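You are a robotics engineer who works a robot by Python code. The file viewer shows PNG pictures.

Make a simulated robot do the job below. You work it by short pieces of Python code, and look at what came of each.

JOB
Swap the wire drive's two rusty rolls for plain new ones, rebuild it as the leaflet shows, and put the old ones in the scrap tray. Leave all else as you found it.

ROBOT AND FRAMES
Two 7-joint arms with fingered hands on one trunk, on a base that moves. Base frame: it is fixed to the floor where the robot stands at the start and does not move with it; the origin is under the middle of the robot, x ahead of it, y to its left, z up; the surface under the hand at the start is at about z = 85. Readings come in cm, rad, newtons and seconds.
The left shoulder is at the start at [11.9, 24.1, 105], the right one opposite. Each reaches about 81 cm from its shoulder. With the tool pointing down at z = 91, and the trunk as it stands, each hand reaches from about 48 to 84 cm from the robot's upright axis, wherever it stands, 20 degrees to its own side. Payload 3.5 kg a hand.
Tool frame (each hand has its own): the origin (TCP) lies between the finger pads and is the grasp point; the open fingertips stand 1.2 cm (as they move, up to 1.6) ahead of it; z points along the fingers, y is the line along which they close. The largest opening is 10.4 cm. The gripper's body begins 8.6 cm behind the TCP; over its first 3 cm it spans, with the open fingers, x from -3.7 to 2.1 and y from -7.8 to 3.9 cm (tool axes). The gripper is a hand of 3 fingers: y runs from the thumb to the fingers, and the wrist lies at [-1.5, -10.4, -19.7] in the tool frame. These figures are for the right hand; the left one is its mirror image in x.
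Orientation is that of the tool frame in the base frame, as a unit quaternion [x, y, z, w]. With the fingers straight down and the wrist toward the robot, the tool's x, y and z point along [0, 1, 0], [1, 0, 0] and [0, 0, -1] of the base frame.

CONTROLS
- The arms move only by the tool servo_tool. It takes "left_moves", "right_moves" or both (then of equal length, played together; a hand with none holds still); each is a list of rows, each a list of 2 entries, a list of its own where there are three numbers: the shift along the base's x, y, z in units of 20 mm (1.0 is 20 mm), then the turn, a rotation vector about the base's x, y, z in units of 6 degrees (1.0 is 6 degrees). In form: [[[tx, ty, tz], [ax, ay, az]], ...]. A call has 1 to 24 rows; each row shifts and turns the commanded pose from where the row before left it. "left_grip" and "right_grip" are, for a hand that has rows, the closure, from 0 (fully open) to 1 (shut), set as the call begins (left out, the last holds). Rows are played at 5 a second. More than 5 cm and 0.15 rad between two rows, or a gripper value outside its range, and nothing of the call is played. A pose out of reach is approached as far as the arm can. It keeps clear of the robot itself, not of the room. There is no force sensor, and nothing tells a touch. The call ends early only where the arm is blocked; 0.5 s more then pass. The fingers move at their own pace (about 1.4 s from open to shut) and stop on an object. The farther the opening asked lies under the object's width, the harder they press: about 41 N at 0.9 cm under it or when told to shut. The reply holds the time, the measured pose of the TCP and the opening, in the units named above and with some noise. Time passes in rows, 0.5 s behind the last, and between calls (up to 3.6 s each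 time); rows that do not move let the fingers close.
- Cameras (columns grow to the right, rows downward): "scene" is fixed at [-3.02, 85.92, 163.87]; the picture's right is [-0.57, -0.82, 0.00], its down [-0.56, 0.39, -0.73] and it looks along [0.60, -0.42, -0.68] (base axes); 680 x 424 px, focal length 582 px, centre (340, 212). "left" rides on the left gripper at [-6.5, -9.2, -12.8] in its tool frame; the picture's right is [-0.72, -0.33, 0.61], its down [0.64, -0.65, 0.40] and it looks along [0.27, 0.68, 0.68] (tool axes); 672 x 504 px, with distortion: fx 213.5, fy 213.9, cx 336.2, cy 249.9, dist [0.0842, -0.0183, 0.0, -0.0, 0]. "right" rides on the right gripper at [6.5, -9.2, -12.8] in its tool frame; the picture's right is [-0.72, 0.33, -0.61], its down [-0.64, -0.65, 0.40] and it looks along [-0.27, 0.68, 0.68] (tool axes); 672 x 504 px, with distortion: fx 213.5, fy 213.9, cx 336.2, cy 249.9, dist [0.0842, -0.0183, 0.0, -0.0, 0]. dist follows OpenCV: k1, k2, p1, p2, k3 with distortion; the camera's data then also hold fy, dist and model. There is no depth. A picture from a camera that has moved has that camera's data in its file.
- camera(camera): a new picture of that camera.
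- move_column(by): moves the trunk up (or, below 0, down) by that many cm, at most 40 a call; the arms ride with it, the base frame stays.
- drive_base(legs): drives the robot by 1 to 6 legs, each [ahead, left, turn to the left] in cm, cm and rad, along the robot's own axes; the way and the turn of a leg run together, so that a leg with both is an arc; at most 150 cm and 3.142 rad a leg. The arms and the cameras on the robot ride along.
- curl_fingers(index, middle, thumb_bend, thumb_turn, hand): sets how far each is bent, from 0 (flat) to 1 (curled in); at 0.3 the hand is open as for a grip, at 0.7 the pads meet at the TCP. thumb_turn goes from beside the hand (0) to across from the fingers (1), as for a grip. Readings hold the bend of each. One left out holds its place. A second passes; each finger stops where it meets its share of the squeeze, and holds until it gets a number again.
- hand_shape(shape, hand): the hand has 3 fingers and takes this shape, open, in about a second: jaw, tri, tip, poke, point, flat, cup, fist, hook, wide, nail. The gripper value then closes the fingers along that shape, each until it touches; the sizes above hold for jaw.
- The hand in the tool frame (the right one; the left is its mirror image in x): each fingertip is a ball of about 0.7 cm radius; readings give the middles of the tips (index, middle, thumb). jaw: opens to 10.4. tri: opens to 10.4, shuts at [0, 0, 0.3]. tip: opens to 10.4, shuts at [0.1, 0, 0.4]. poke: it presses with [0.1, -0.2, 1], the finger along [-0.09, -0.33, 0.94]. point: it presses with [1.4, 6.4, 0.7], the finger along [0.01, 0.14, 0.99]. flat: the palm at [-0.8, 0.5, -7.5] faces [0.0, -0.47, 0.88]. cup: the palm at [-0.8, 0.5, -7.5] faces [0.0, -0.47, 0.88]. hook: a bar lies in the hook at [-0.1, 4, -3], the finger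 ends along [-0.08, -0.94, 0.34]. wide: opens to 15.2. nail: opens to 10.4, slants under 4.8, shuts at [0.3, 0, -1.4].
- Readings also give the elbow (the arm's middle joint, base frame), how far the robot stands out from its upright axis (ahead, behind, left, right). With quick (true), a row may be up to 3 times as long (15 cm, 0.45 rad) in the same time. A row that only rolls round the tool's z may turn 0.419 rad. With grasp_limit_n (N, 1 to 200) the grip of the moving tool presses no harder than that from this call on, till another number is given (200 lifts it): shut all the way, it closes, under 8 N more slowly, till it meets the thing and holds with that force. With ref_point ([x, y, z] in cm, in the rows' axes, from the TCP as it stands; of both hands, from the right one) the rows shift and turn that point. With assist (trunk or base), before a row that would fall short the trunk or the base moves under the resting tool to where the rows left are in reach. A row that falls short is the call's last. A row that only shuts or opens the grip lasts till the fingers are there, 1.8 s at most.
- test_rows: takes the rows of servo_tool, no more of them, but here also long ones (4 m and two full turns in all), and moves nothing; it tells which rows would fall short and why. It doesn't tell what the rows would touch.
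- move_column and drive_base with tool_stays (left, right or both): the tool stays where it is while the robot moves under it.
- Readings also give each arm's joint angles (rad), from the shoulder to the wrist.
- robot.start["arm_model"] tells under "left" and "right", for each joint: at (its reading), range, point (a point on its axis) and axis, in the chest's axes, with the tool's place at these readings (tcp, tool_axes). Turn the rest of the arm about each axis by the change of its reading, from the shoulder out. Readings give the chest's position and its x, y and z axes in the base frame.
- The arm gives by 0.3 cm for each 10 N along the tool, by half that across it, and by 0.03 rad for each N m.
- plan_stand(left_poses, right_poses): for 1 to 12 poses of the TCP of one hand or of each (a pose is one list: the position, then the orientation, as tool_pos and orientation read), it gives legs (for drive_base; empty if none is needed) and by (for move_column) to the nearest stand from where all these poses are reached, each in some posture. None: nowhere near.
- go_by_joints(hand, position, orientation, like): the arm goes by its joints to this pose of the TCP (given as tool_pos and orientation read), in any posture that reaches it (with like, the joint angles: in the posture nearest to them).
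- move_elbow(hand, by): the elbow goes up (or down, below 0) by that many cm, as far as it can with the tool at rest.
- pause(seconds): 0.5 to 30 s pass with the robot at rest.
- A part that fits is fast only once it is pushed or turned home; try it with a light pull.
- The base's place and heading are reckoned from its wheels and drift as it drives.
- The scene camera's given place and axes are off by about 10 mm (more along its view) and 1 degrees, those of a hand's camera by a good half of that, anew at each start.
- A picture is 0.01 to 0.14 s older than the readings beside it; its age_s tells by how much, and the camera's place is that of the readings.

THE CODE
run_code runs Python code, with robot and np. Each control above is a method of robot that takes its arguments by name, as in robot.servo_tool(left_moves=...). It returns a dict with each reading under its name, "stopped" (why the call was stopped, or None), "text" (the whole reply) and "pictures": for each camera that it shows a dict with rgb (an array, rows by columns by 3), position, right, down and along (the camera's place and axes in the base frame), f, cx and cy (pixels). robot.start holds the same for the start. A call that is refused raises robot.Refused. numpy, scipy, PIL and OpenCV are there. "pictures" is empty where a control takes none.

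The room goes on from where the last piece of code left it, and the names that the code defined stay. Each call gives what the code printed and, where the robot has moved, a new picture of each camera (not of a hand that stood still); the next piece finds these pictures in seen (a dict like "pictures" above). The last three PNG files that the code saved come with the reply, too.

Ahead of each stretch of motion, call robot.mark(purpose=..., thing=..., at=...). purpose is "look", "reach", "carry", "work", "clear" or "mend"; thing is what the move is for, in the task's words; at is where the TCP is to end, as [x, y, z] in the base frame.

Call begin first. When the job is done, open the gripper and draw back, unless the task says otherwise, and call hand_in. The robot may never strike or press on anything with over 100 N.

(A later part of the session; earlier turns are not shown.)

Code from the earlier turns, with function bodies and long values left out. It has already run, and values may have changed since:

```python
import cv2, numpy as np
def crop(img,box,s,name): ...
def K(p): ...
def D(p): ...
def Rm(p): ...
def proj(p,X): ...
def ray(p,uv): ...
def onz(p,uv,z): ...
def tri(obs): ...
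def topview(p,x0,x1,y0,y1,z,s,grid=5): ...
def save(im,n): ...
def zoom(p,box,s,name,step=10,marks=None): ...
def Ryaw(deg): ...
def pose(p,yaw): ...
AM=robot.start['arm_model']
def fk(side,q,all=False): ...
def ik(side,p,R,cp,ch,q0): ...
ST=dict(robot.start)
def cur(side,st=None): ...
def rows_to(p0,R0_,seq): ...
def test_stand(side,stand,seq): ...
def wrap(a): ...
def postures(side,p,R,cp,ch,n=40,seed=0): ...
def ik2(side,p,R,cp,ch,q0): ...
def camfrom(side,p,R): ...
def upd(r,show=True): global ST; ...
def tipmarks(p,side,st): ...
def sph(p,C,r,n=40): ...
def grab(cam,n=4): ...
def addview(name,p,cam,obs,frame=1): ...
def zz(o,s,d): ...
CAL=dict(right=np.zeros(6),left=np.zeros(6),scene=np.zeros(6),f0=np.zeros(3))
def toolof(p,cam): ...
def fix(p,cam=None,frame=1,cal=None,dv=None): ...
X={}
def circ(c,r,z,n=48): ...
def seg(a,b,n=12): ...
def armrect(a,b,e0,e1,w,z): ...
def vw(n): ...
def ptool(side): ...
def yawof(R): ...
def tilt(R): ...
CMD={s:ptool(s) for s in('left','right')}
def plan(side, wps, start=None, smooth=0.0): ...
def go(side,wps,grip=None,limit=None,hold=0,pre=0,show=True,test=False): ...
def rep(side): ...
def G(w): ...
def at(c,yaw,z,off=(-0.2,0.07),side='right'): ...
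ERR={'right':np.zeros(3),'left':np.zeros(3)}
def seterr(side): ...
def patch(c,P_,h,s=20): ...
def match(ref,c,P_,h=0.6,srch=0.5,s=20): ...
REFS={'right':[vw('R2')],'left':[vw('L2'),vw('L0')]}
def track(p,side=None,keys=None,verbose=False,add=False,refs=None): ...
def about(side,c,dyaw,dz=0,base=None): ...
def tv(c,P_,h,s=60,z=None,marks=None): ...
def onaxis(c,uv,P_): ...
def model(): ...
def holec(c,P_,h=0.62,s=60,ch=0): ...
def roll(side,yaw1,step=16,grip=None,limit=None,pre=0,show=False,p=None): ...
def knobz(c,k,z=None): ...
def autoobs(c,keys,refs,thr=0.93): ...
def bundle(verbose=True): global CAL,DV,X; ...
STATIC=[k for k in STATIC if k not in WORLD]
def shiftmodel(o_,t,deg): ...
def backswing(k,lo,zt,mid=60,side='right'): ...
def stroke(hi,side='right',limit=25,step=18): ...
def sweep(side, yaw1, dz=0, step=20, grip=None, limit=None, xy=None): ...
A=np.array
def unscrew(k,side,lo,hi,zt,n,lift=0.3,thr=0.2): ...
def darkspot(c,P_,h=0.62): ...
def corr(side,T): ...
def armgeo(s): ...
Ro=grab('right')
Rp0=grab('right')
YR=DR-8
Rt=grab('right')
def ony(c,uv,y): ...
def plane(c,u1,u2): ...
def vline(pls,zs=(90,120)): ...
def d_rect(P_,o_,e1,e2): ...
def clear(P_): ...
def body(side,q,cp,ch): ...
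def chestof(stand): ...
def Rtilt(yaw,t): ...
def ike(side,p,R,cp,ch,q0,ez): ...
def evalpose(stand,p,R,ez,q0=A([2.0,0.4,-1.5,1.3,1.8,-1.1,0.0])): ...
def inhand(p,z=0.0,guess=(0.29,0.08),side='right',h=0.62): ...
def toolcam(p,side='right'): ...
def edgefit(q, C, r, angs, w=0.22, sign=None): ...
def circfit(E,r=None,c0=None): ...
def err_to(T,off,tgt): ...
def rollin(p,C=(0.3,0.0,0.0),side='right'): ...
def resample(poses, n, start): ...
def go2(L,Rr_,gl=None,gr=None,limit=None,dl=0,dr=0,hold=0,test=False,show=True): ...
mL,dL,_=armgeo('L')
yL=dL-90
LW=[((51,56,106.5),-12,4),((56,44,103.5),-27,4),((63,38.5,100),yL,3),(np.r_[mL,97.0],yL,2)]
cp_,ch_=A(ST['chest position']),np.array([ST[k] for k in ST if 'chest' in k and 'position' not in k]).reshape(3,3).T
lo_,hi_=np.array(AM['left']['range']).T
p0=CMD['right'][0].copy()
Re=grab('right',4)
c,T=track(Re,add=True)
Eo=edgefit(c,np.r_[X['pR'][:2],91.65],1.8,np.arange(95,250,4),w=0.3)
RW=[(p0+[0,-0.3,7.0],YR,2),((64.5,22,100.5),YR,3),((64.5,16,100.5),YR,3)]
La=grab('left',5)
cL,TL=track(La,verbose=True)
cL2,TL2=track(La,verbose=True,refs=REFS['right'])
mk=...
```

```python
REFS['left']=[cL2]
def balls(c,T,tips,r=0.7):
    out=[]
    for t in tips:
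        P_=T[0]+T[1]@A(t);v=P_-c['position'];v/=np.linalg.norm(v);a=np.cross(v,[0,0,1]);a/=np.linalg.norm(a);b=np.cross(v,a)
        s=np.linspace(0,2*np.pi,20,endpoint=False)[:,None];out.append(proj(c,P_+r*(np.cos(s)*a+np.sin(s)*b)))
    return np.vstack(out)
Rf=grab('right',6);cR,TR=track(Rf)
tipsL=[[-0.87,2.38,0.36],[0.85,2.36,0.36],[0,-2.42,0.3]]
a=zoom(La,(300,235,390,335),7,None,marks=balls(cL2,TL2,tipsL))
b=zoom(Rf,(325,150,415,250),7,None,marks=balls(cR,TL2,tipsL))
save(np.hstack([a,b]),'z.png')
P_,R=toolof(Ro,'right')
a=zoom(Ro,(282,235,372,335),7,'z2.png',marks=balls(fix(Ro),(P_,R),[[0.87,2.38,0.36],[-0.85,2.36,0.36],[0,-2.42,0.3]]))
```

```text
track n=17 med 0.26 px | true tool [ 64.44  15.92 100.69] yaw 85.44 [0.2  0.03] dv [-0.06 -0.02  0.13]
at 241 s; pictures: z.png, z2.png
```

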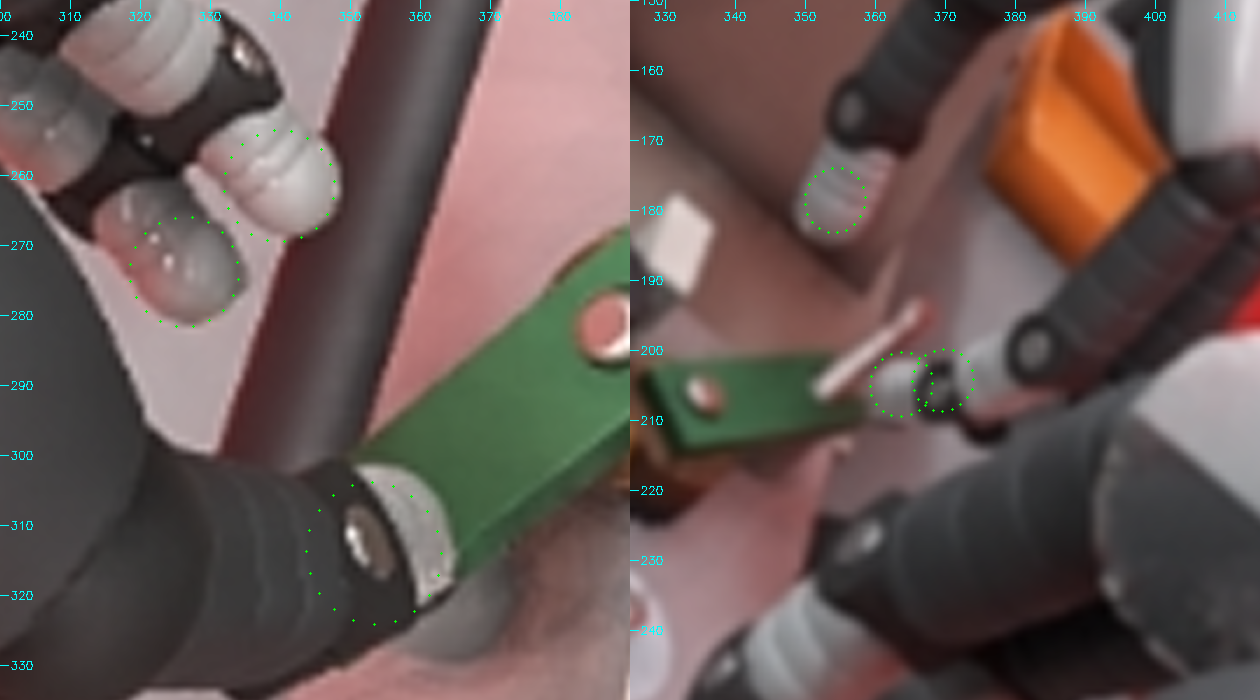

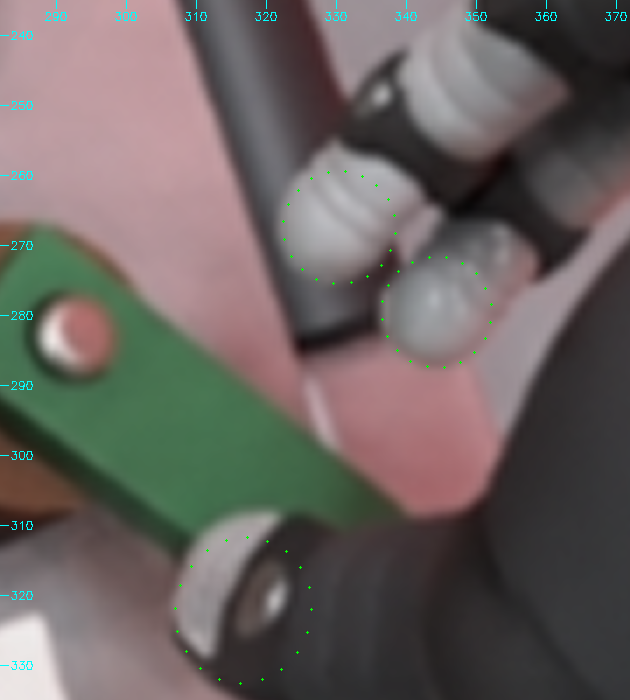

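```python
e=TL2[0]-CMD['left'][0];print(e)
pl=np.r_[mL,92.55]-e*[1,1,0.5]
go('left',[(pl+[0,0,2.0],yL,1.3),(pl,yL,0.7)],hold=1)
Lb=grab('left',5);cL,TL=track(Lb,verbose=True,refs=REFS['left']+REFS['right'])
mk=np.vstack([proj(cL,np.array([X[k] for k in STATIC+['pL','pR']])),proj(cL,armrect(X['pL'],X['kL'],1.05,1.05,2.1,92.55)[0])])
zoom(Lb,(290,220,420,350),7,'z.png',marks=mk);
print('arm mid in tool',TL[1].T@(np.r_[mL,92.55]-TL[0]))
```

```text
[-0.04  0.17 -0.13]
left t 242.8 cmd [65.96 37.47 92.61] -37.3 | pic [66.04 37.62 92.46] -37.49 [0.04 0.11] | read [65.99 37.62 92.52] -37.38 [-0.05  0.36] w 3.31
   tips [[-0.92, 2.36, 0.36], [0.92, 2.32, 0.37], [-0.01, -2.4, 0.3]] q [-0.621, 2.457, 1.021, 2.065, 1.525, -0.756, 0.784] chest [23.2, 27.98, 105.64]
  track n=16 med 0.38 px | true tool [65.81 37.65 92.75] yaw -37.60 [-0.01  0.32] dv [-0.23  0.03  0.28]
{'FL': (0.99, [0.1, -0.1]), 'FR': (0.99, [0.2, 0.1]), 'g': (0.97, [0.0, 0.0]), 'bL': (0.95, [-0.6, -0.2]), 'bR': (0.89, [-0.4, -0.2]), 'gLb': (0.99, [-0.0, 0.2]), 'gLf': (0.97, [0.0, 0.2]), 'gRb': (0.95, [0.2, -1.0]), 'wLib': (0.89, [-0.4, -0.3]), 'wLif': (0.95, [0.1, -0.1]), 'wLob': (0.96, [-0.3, -0.0]), 'wLof': (0.95, [-0.2, 0.8]), 'wRib': (0.98, [0.2, -0.2]), 'wRif': (0.93, [0.5, 0.3]), 'wRob': (0.91, [-0.6, 0.0]), 'wRof': (0.94, [-1.2, 0.1])}
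arm mid in tool [0.06 0.1  0.2 ]
at 243 s; pictures: scene, left, z.png
```

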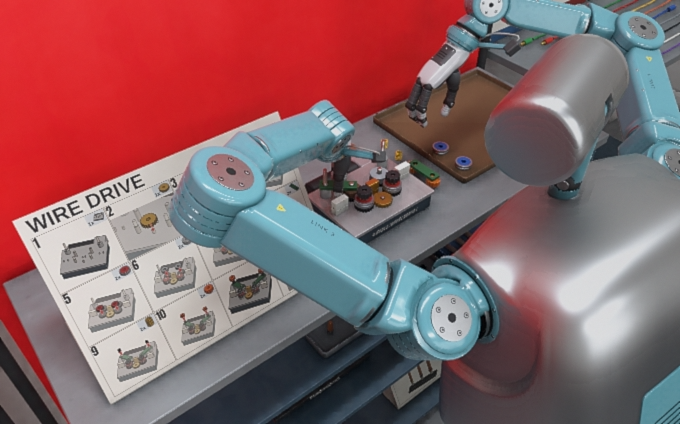

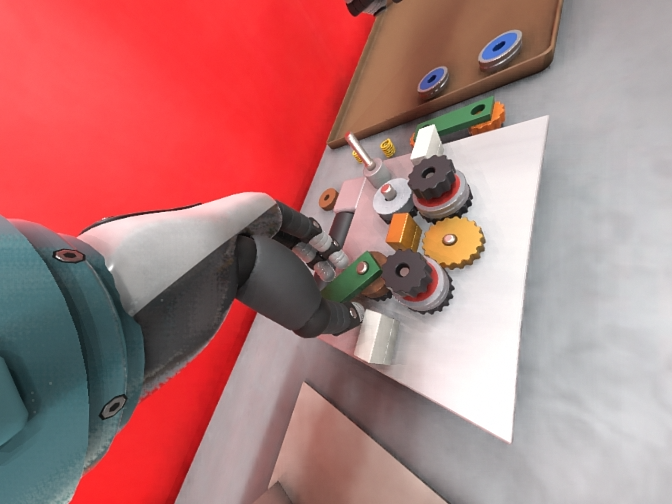

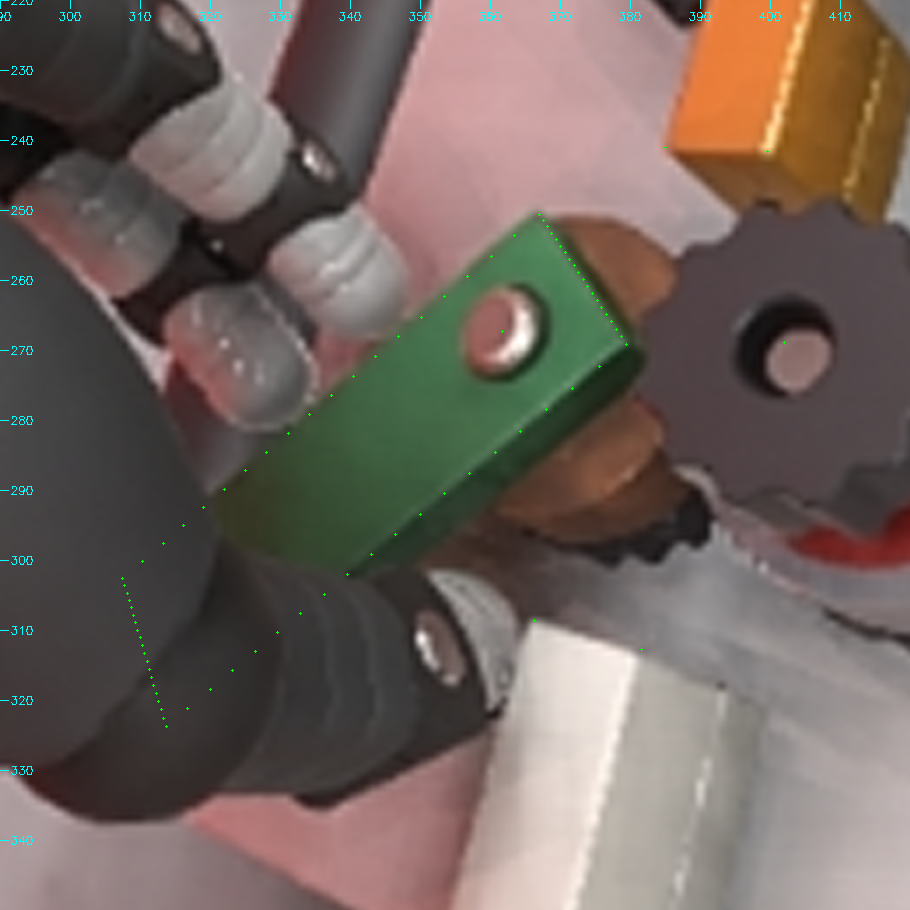

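```python
Rf=grab('right',8);cR,TR=track(Rf)
Tr=(A([66.0,37.62,92.5]),TL[1])
a=zoom(Rf,(315,170,385,240),10,None,marks=balls(cR,TL,tipsL))
b=zoom(Rf,(315,170,385,240),10,None,marks=balls(cR,Tr,tipsL))
save(np.hstack([a,b]),'z.png')
zoom(Rp0,(252,220,382,350),7,'z2.png');print(track(Rp0)[1][0])
```

```text
track n=16 med 0.22 px | true tool [ 64.43  15.91 100.7 ] yaw 85.45 [0.2  0.04] dv [-0.05 -0.02  0.13]
  track n=17 med 0.33 px | true tool [66.65 26.78 92.63] yaw 44.66 [-0.22  0.3 ] dv [ 0.18 -0.05 -0.04]
[66.65 26.78 92.63]
at 243 s; pictures: z.png, z2.png
```

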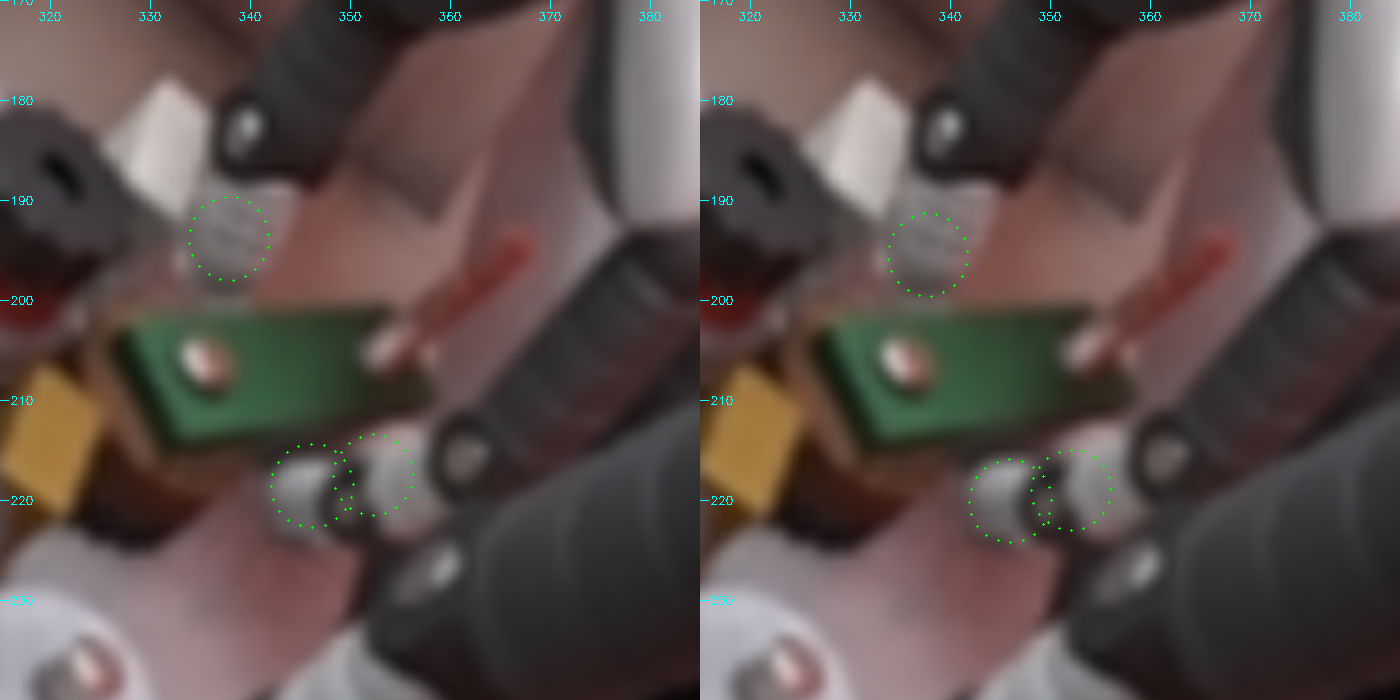

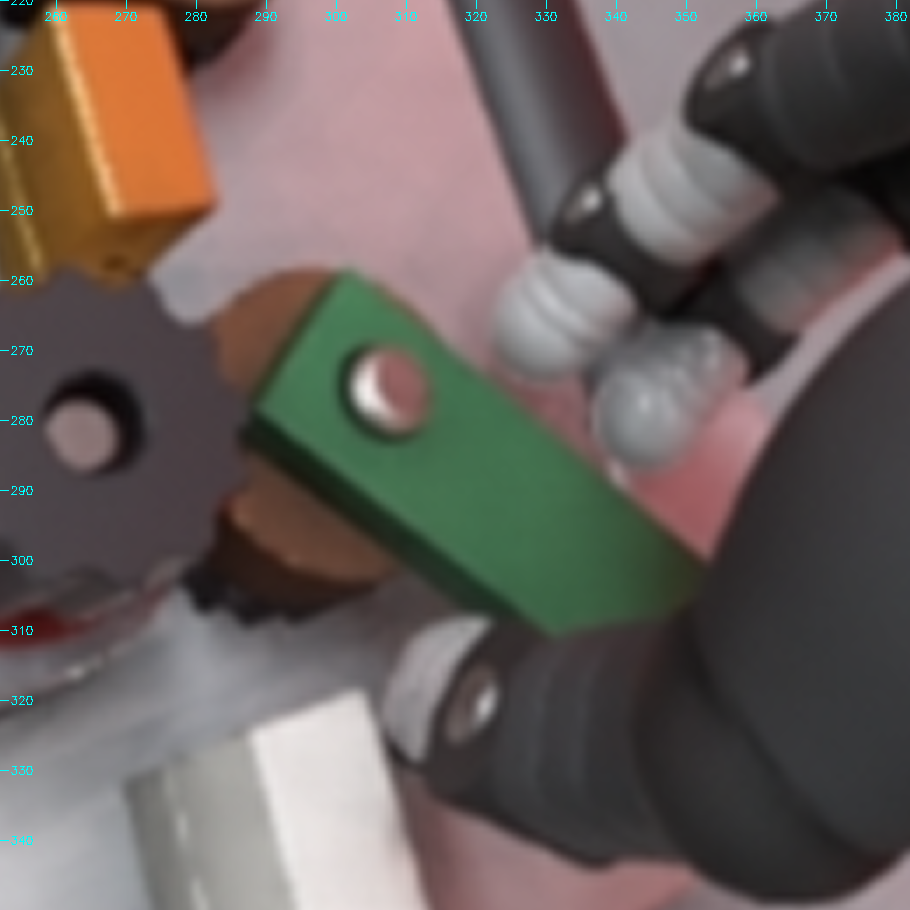

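```python
CAL['left']=CAL['left'].copy();CAL['left'][:3]+=TL[1].T@(TL[0]-A([65.98,37.63,92.53]))
REFS['left'].append(cL)
go('left',[],grip=1.0,limit=9,hold=2,show=False)
Lc=grab('left',5);cL,TLc=track(Lc,refs=REFS['left']);rep('left')
LGRIP=(CMD['left'][0].copy(),TLc)
robot.mark(purpose='carry',thing='left green arm off its pins',at=[52,50,104])
p=CMD['left'][0].copy()
go('left',[(p+[0,0,1.2],yL,0.4)],hold=0)
Ld=grab('left',5);cL,TLd=track(Ld,refs=REFS['left'])
save(np.hstack([zoom(x,(300,235,390,335),7,None) for x in(Lc,Ld)]),'z.png')
Rf=grab('right',5);zoom(Rf,(305,160,395,245),9,'z2.png');
```

```text
track n=18 med 0.09 px | true tool [66.03 37.63 92.55] yaw -37.56 [0.05 0.2 ] dv [-0.05  0.01  0.04]
left t 244.4 cmd [65.96 37.47 92.61] -37.3 | pic [66.08 37.62 92.51] -37.46 [0.08 0.07] | read [66.03 37.62 92.56] -37.38 [-0.05  0.36] w 1.74
   tips [[-0.79, 1.4, 0.4], [0.91, 1.52, 0.39], [0.01, -1.8, 0.34]] q [-0.621, 2.457, 1.023, 2.063, 1.525, -0.754, 0.784] chest [23.21, 27.98, 105.64]
left t 245.6 cmd [65.96 37.47 93.81] -37.3 | pic [65.99 37.46 93.51] -37.30 [-0.1   0.24] | read [66.07 37.57 93.6 ] -37.38 [-0.05  0.36] w 1.68
   tips [[-0.85, 1.34, 0.4], [0.85, 1.43, 0.37], [0.0, -1.66, 0.16]] q [-0.616, 2.45, 1.054, 2.051, 1.564, -0.785, 0.754] chest [23.21, 28.03, 105.52]
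  track n=18 med 0.10 px | true tool [66.09 37.61 93.58] yaw -37.59 [0.02 0.17] dv [0.11 0.15 0.07]
at 246 s; pictures: scene, left, z.png, z2.png
```

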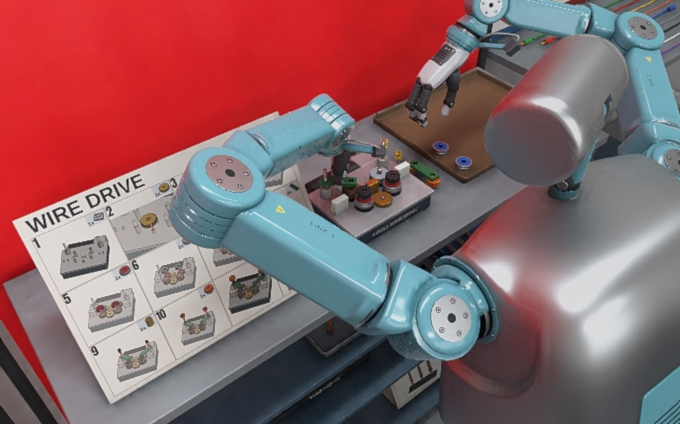

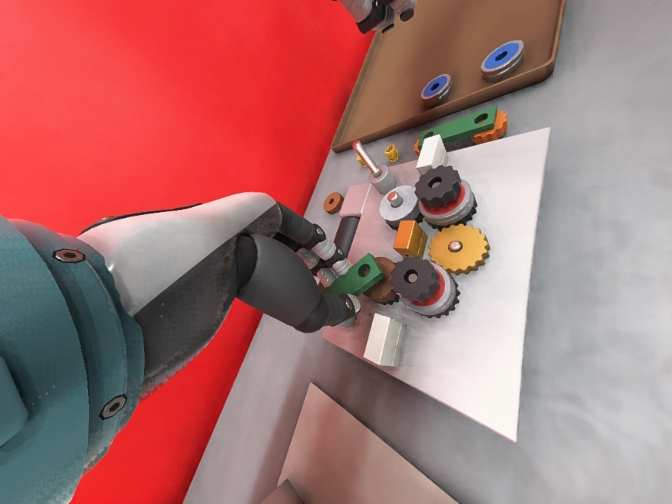

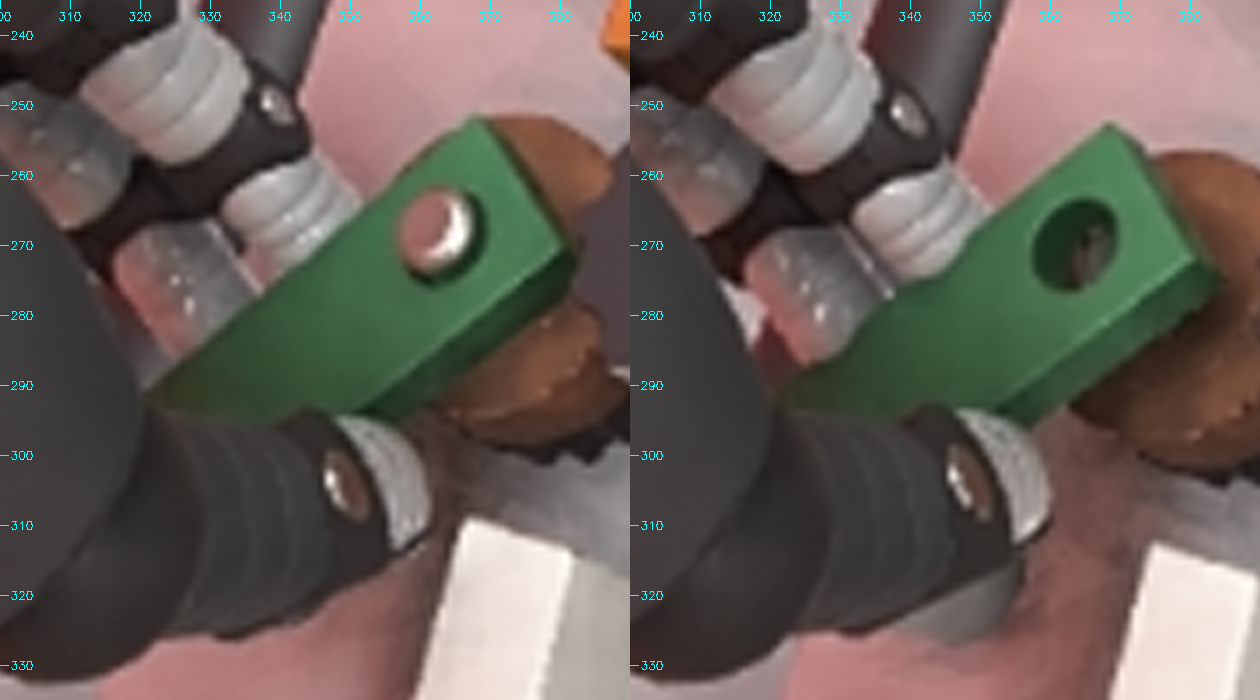

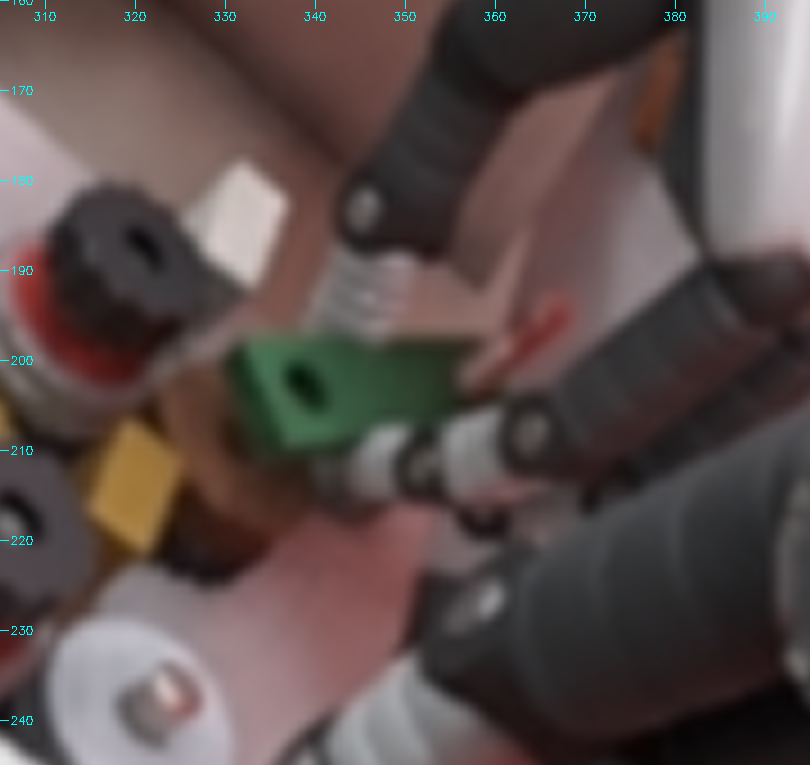

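```python
p=CMD['left'][0]+[-0.05,0.02,0]
go('left',[(np.r_[p[:2],95.0],yL,0.6),(np.r_[p[:2],98.2],yL,0.8)],show=False)
Le=grab('left',5);cL,TLe=track(Le,refs=REFS['left'],add=True);Rf2=grab('right',5)
save(np.hstack([zoom(x,(300,235,390,335),7,None) for x in(Ld,Le)]),'z.png')
zoom(Rf2,(325,140,415,225),9,'z2.png');
YL=89.0
pr=at(X['pL'],YL,97.0,off=(0.3,0.05));print(pr)
LW2=[((63.5,39.5,100),yL,2.5),((58,45,102),-35,3.5),((53,50.5,102.5),-33,3.5)]
RW2=[((64.5,27,100.3),87.5,3.7),(pr+[0,-2.0,2.2],YL,3.3),(pr,YL,1.6)]
go2(LW2,RW2,dr=3,test=True)
```

```text
track n=18 med 0.24 px | true tool [66.03 37.77 97.93] yaw -37.62 [0.04 0.1 ] dv [ 0.1   0.18 -0.02]
[64.71 35.6  97.  ]
11 every row is in reach
at 247 s; pictures: scene, left, z.png, z2.png
```

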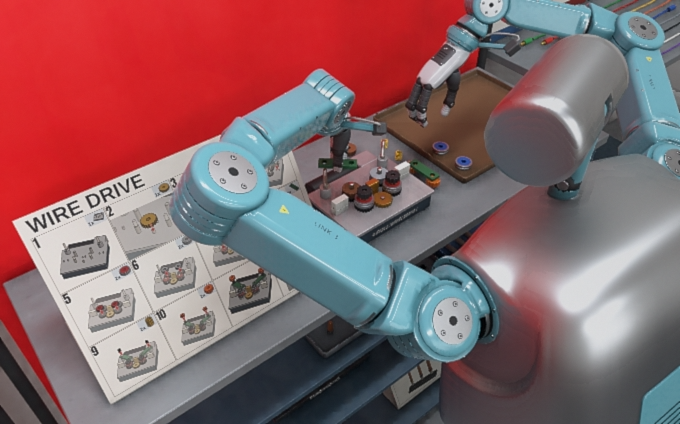

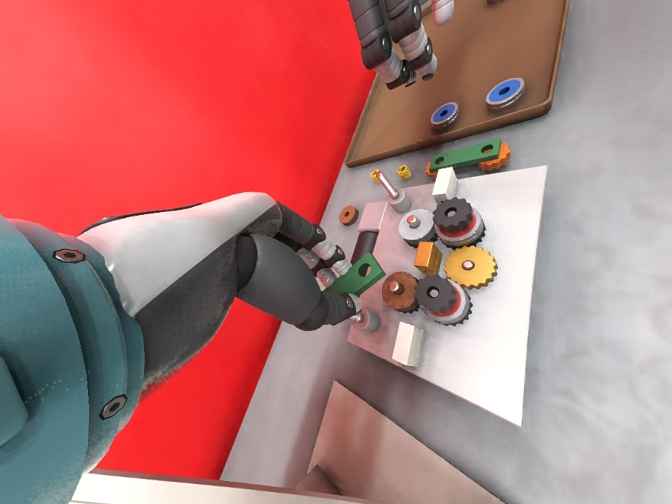

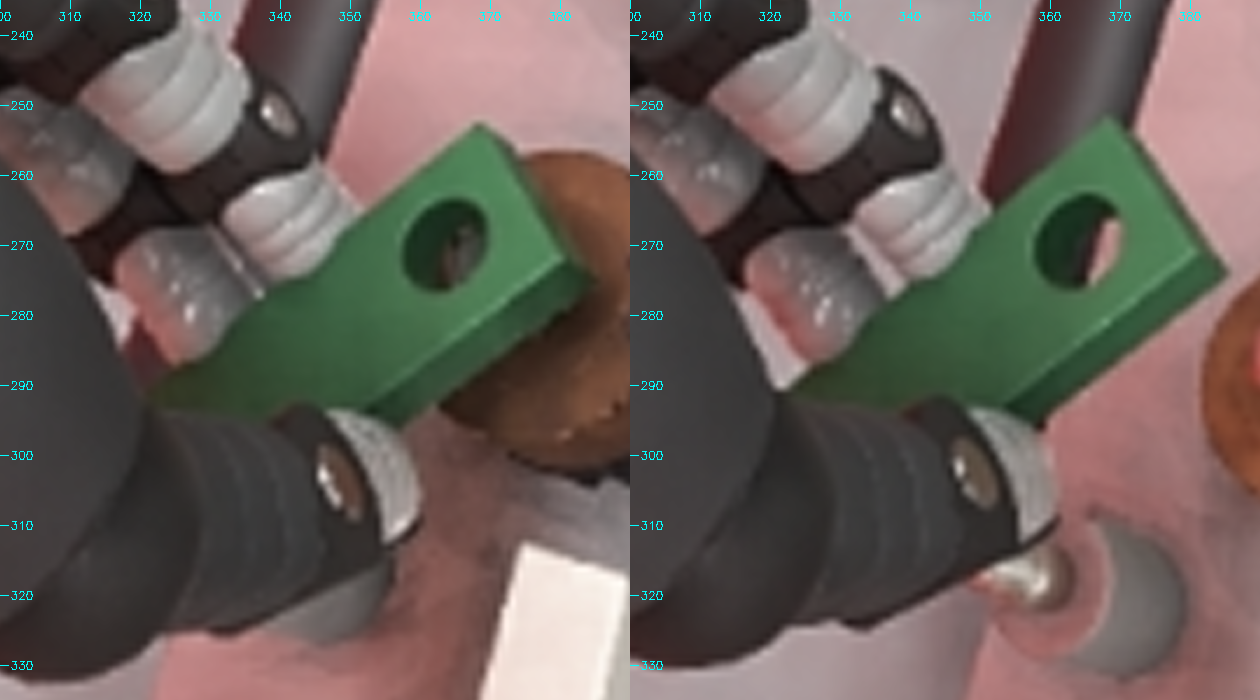

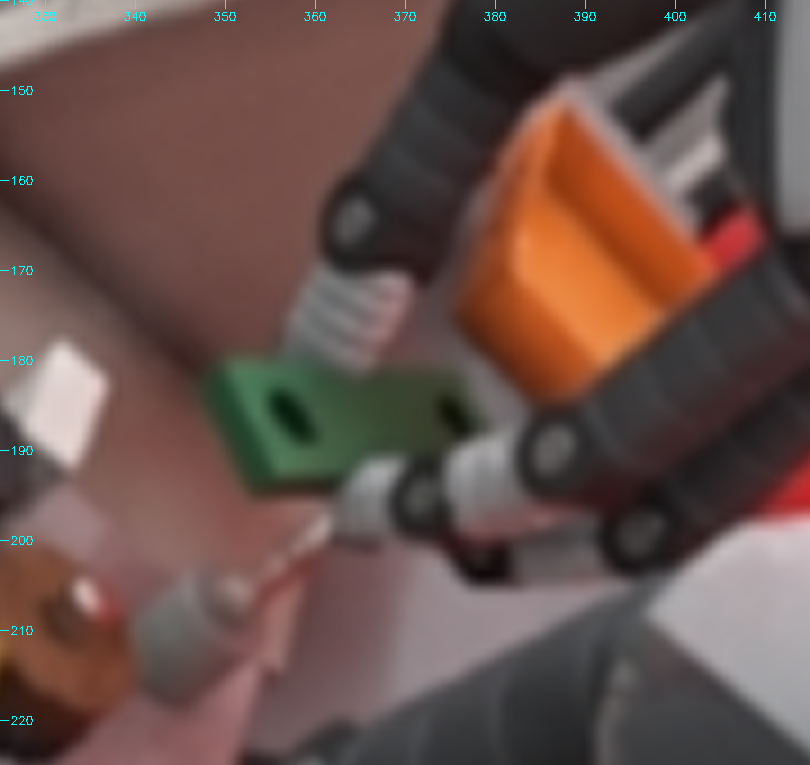

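```python
robot.mark(purpose='reach',thing='left rusty roll',at=at(X['pL'],YL,91.68,off=(0.3,0.05)).tolist())
go2(LW2,RW2,dr=3,hold=1)
Rh=grab('right',5);c,T=track(Rh,add=True);Lh=grab('left',5);cL,TLh=track(Lh,refs=REFS['left']+REFS['right'])
e=err_to(T,A([0.3,0.05,0]),X['pL'])
Eo=edgefit(c,np.r_[X['pL'][:2],91.65],1.8,np.arange(60,250,4),w=0.3);print('roll rim',circfit(Eo,1.82,X['pL']))
zoom(Rh,(250,220,380,350),7,'z.png',marks=np.vstack([proj(c,circ(X['pL'],1.8,91.65)),proj(c,circ(X['kL'],0.39,96.05,12)),proj(c,circ(X['kL'],1.0,91.9,20))]));
u,v=proj(cL,X['pL'])[0];zoom(Lh,(u-70,v-80,u+60,v+50),7,'z2.png');
```

```text
left t 249.8 cmd [ 53.   50.5 102.5] -33.0 | pic [ 53.05  50.69 102.66] -32.91 [0.03 0.34] | read [ 52.99  50.62 102.58] -32.92 [-0.06  0.36] w 1.55
   tips [[-0.85, 1.34, 0.4], [0.85, 1.43, 0.37], [-0.07, -1.71, 0.3]] q [-0.176, 1.838, 1.14, 2.386, 1.906, -1.262, 0.548] chest [23.16, 28.01, 105.57]
right t 249.8 cmd [64.71 35.6  97.  ] 89.0 | pic [64.74 35.56 96.91] 88.71 [-0.2   0.04] | read [64.81 35.55 96.99] 88.74 [-0.23  0.12] w 3.99
   tips [[0.87, 2.86, 0.43], [-0.8, 2.7, 0.39], [0.01, -2.84, 0.31]] q [2.169, 0.208, -1.632, 1.417, 2.126, -1.021, -0.414] chest [23.16, 28.01, 105.57]
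  track n=14 med 0.23 px | true tool [64.84 35.45 96.96] yaw 88.65 [-0.04  0.27] dv [ 0.1  -0.12  0.05]
  track n=13 med 0.40 px | true tool [ 53.11  50.74 102.57] yaw -32.85 [-0.07  0.48] dv [ 0.06  0.05 -0.09]
   part at [64.54 35.5  96.96] error [-0.13  0.15]
roll rim (array([64.35, 35.67,  1.  ]), np.float64(0.021928604459212003))
at 250 s; pictures: scene, right, left, z.png, z2.png
```

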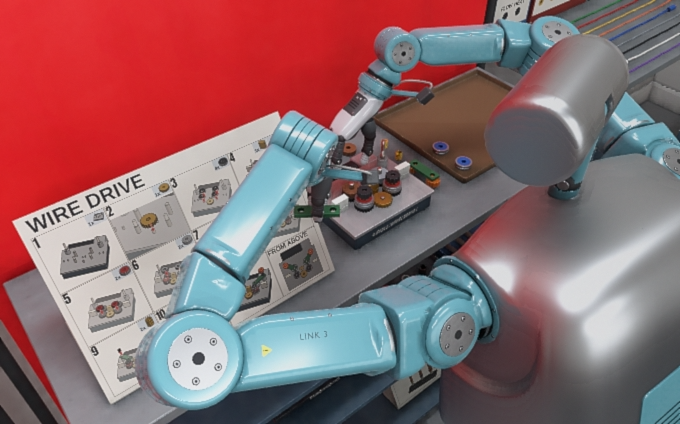

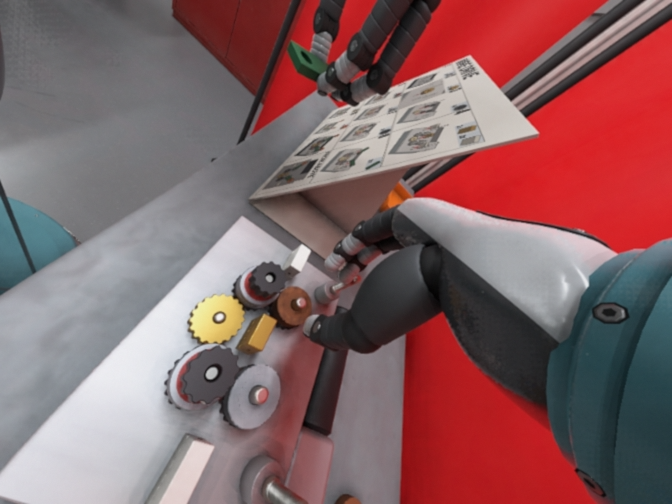

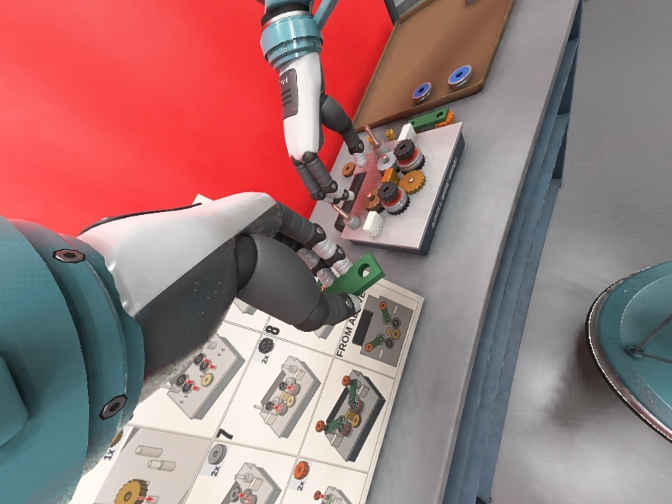

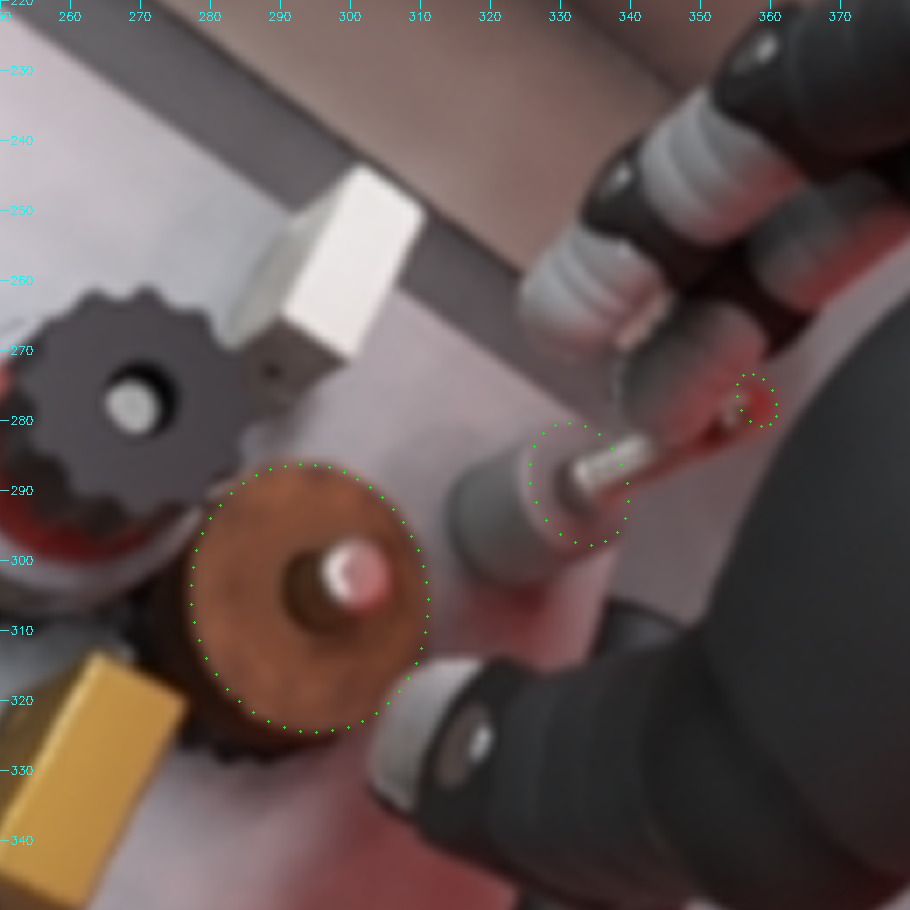

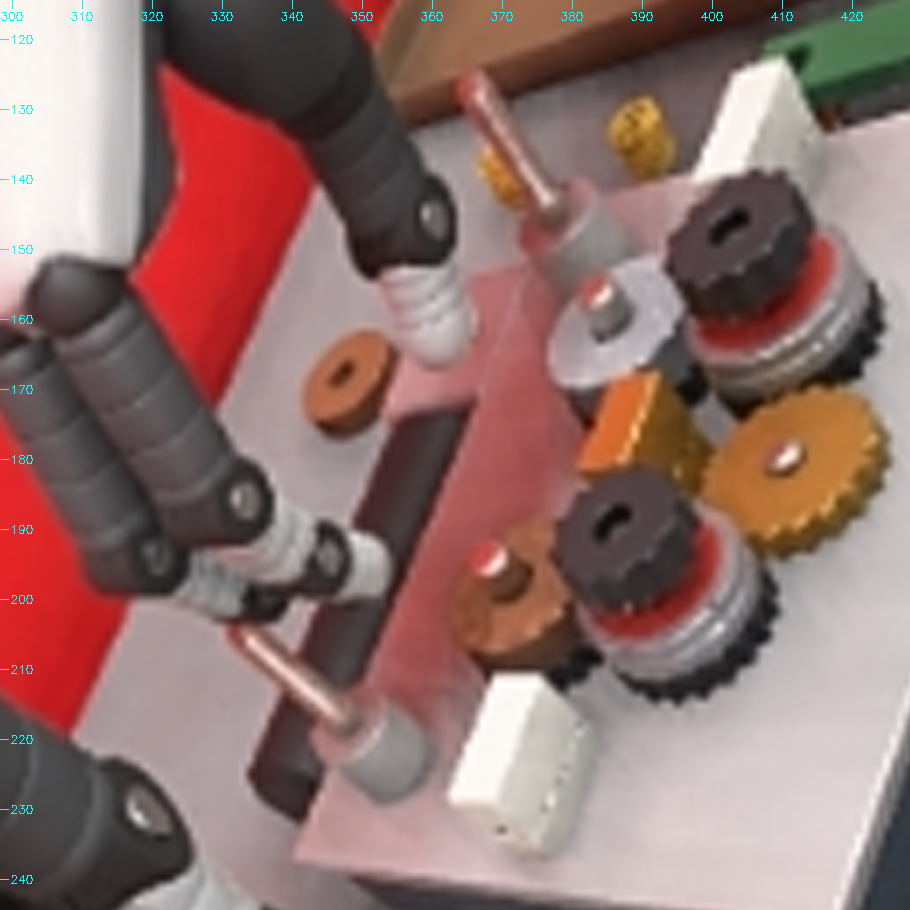

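```python
def tri2(obs):
    Am=np.zeros((3,3));b=np.zeros(3)
    for c_,uv in obs:
        v=ray(c_,uv);v=v/np.linalg.norm(v);M=np.eye(3)-np.outer(v,v);Am+=M;b+=M@c_['position']
    P_=np.linalg.solve(Am,b);return P_,[np.round(proj(c_,P_)[0]-uv,1).tolist() for c_,uv in obs]
tf=lambda P_:T[1].T@(P_-T[0])
for n,a,b in[('iDIP',(338.5,245.5),(345,192.5)),('iPIP',(359,227),(333.3,185.7)),('tIP',(318,326),(360.2,145.2)),('itip',(332,262.5),(349.8,195.3))]:
    P_,e_=tri2([(c,a),(cL,b)]);print(n,tf(P_),e_)
    if n=='iPIP': zP=P_[2]
    if n=='iDIP': zD=P_[2]
for dz in(-0.3,0,0.3): print('mPIP',tf(onz(cL,(320.3,193.3),zP+dz)),'mDIP',tf(onz(cL,(336,200.5),zD+dz)))
print('post in tool',tf(X['kL']),'guide',tf(X['wLib']),tf(X['wLob']),'pin',tf(X['pL']))
```

```text
iDIP [ 1.75  3.45 -1.22] [[-0.1, 0.0], [-0.1, -0.0]]
iPIP [ 1.89  4.03 -3.6 ] [[-0.9, 0.1], [-0.5, -0.1]]
tIP [ 0.89 -3.68 -1.84] [[-0.6, 0.0], [-0.3, 0.0]]
itip [0.99 2.88 0.35] [[-0.6, 0.0], [-0.3, -0.0]]
mPIP [-0.38  5.03 -3.3 ] mDIP [ 0.35  4.59 -0.92]
mPIP [ 0.09  5.21 -3.6 ] mDIP [ 0.75  4.76 -1.22]
mPIP [ 0.56  5.4  -3.89] mDIP [ 1.14  4.93 -1.52]
post in tool [-2.5   4.24  0.49] guide [1.94 2.93 4.5 ] [2.22 5.96 4.5 ] pin [0.43 0.18 4.26]
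at 250 s; pictures: none, as the robot has not moved
```

```python
YL=87.2
corr('right',T);print(ERR['right'])
pt=at(X['pL'],YL-0.3,91.68,off=(0.3,0.05));pc=pt-ERR['right']*[1,1,0]
go('right',[(np.r_[pc[:2],96.0],YL,1.0),(np.r_[pc[:2],93.6],YL,0.8)],hold=1)
Ri=grab('right',5);c,T=track(Ri);Li=grab('left',5)
e=err_to(T,A([0.3,0.05,0]),X['pL'])
print('post in tool',tf(X['kL']),'guide',tf(X['wLib']),tf(X['wLob']),'pin',tf(X['pL']))
a=zoom(Ri,(280,230,380,340),7,None);b=zoom(Li,(310,145,410,255),7,None);save(np.hstack([a,b]),'z.png')
```

```text
[ 0.13 -0.16 -0.04]
right t 251.4 cmd [64.57 35.75 93.6 ] 87.2 | pic [64.61 35.67 93.59] 87.00 [-0.3   0.07] | read [64.48 35.76 93.53] 87.02 [-0.23  0.01] w 3.99
   tips [[0.87, 2.86, 0.43], [-0.8, 2.7, 0.39], [0.01, -2.84, 0.31]] q [2.136, 0.222, -1.691, 1.484, 2.072, -0.927, -0.361] chest [23.15, 27.96, 105.81]
  track n=11 med 0.14 px | true tool [64.65 35.55 93.61] yaw 86.87 [-0.29  0.09] dv [ 0.05 -0.13  0.03]
   part at [64.36 35.61 93.61] error [0.05 0.04]
post in tool [-2.55  4.23 -2.89] guide [1.83 2.8  1.15] [2.21 5.82 1.14] pin [0.24 0.1  0.91]
at 251 s; pictures: scene, right, z.png
```

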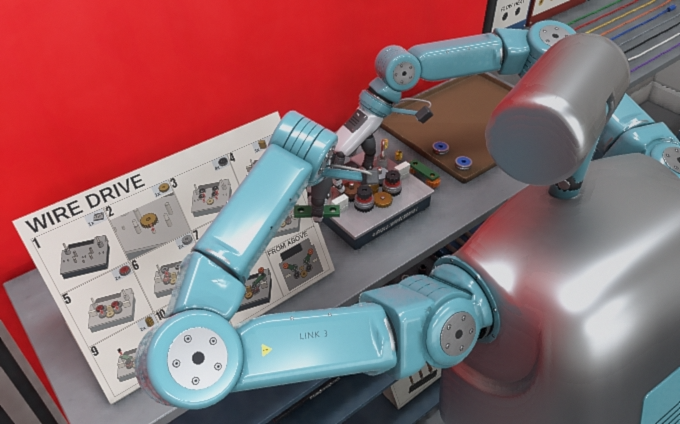

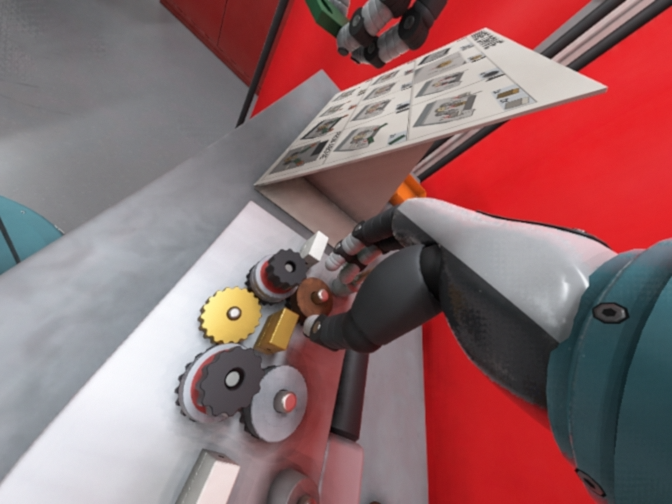

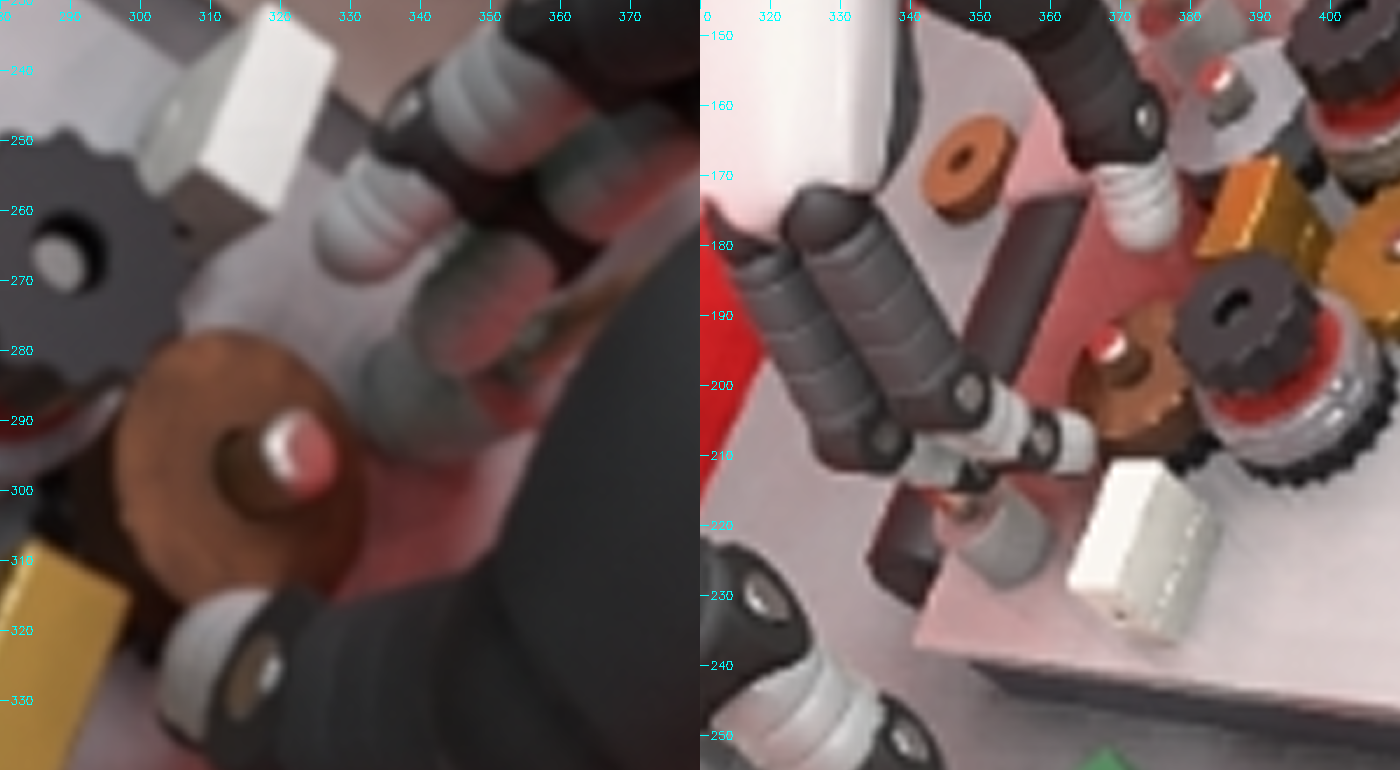

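```python
pc=CMD['right'][0]+e+[0.02,0,0];pc[2]=91.66
go('right',[(pc,YL,0.55)],hold=0,show=False)
Rj=grab('right',4);c,T=track(Rj);e=err_to(T,A([0.3,0.05,0]),X['pL']);rep('right')
ok=abs(T[0][2]-91.68)<0.2 and np.linalg.norm(e)<0.2
if ok:
    go('right',[],grip=1.0,limit=8,hold=2)
    Rk=grab('right',4);c,T=track(Rk);TOL=(CMD['right'][0].copy(),T)
    robot.mark(purpose='carry',thing='left rusty roll off the drive',at=[81.5,31,86.22])
    go('right',[(pc+[0,0,1.2],YL,0.4),(pc+[0,0,2.8],YL,0.8)])
    Rl=grab('right',4);c,T=track(Rl);o=rollin(Rl)
    save(np.hstack([zoom(x,(295,240,365,340),6.5,None) for x in(Rj,Rk,Rl)]),'z.png')
else: zoom(Rj,(280,230,380,340),7,'z.png')
```

```text
track n=9 med 0.28 px | true tool [64.66 35.7  91.79] yaw 86.96 [-0.15  0.07] dv [-0.08 -0.14  0.03]
   part at [64.36 35.77 91.79] error [ 0.05 -0.11]
right t 252.6 cmd [64.65 35.79 91.66] 87.2 | pic [64.74 35.84 91.75] 86.91 [-0.22  0.06] | read [64.68 35.89 91.73] 87.02 [-0.11  0.  ] w 3.99
   tips [[0.87, 2.86, 0.43], [-0.8, 2.7, 0.39], [0.01, -2.84, 0.31]] q [2.103, 0.22, -1.707, 1.494, 2.04, -0.897, -0.358] chest [23.13, 27.96, 105.81]
right t 254.0 cmd [64.65 35.79 91.66] 87.2 | pic [64.73 35.81 91.76] 86.90 [-0.23  0.07] | read [64.68 35.85 91.73] 87.02 [-0.23  0.01] w 2.85
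   tips [[0.92, 2.18, 0.41], [-0.84, 1.97, 0.39], [0.01, -2.37, 0.32]] q [2.103, 0.22, -1.707, 1.494, 2.04, -0.895, -0.358] chest [23.13, 27.95, 105.81]
  track n=9 med 0.27 px | true tool [64.66 35.67 91.78] yaw 86.96 [-0.16  0.07] dv [-0.07 -0.14  0.03]
right t 255.3 cmd [64.65 35.79 94.46] 87.2 | pic [64.67 35.83 94.43] 87.02 [-0.25  0.04] | read [64.74 35.87 94.42] 87.02 [-0.11  0.  ] w 2.77
   tips [[0.92, 2.18, 0.41], [-0.84, 1.97, 0.39], [0.01, -2.48, 0.26]] q [2.133, 0.215, -1.665, 1.468, 2.066, -0.953, -0.358] chest [23.14, 27.97, 105.81]
  track n=12 med 0.19 px | true tool [64.7  35.74 94.39] yaw 86.90 [-0.21  0.11] dv [ 0.03 -0.09 -0.04]
   hole [ 0.28 -0.02  0.49] rim [ 0.29 -0.07]
at 255 s; pictures: scene, right, z.png
```

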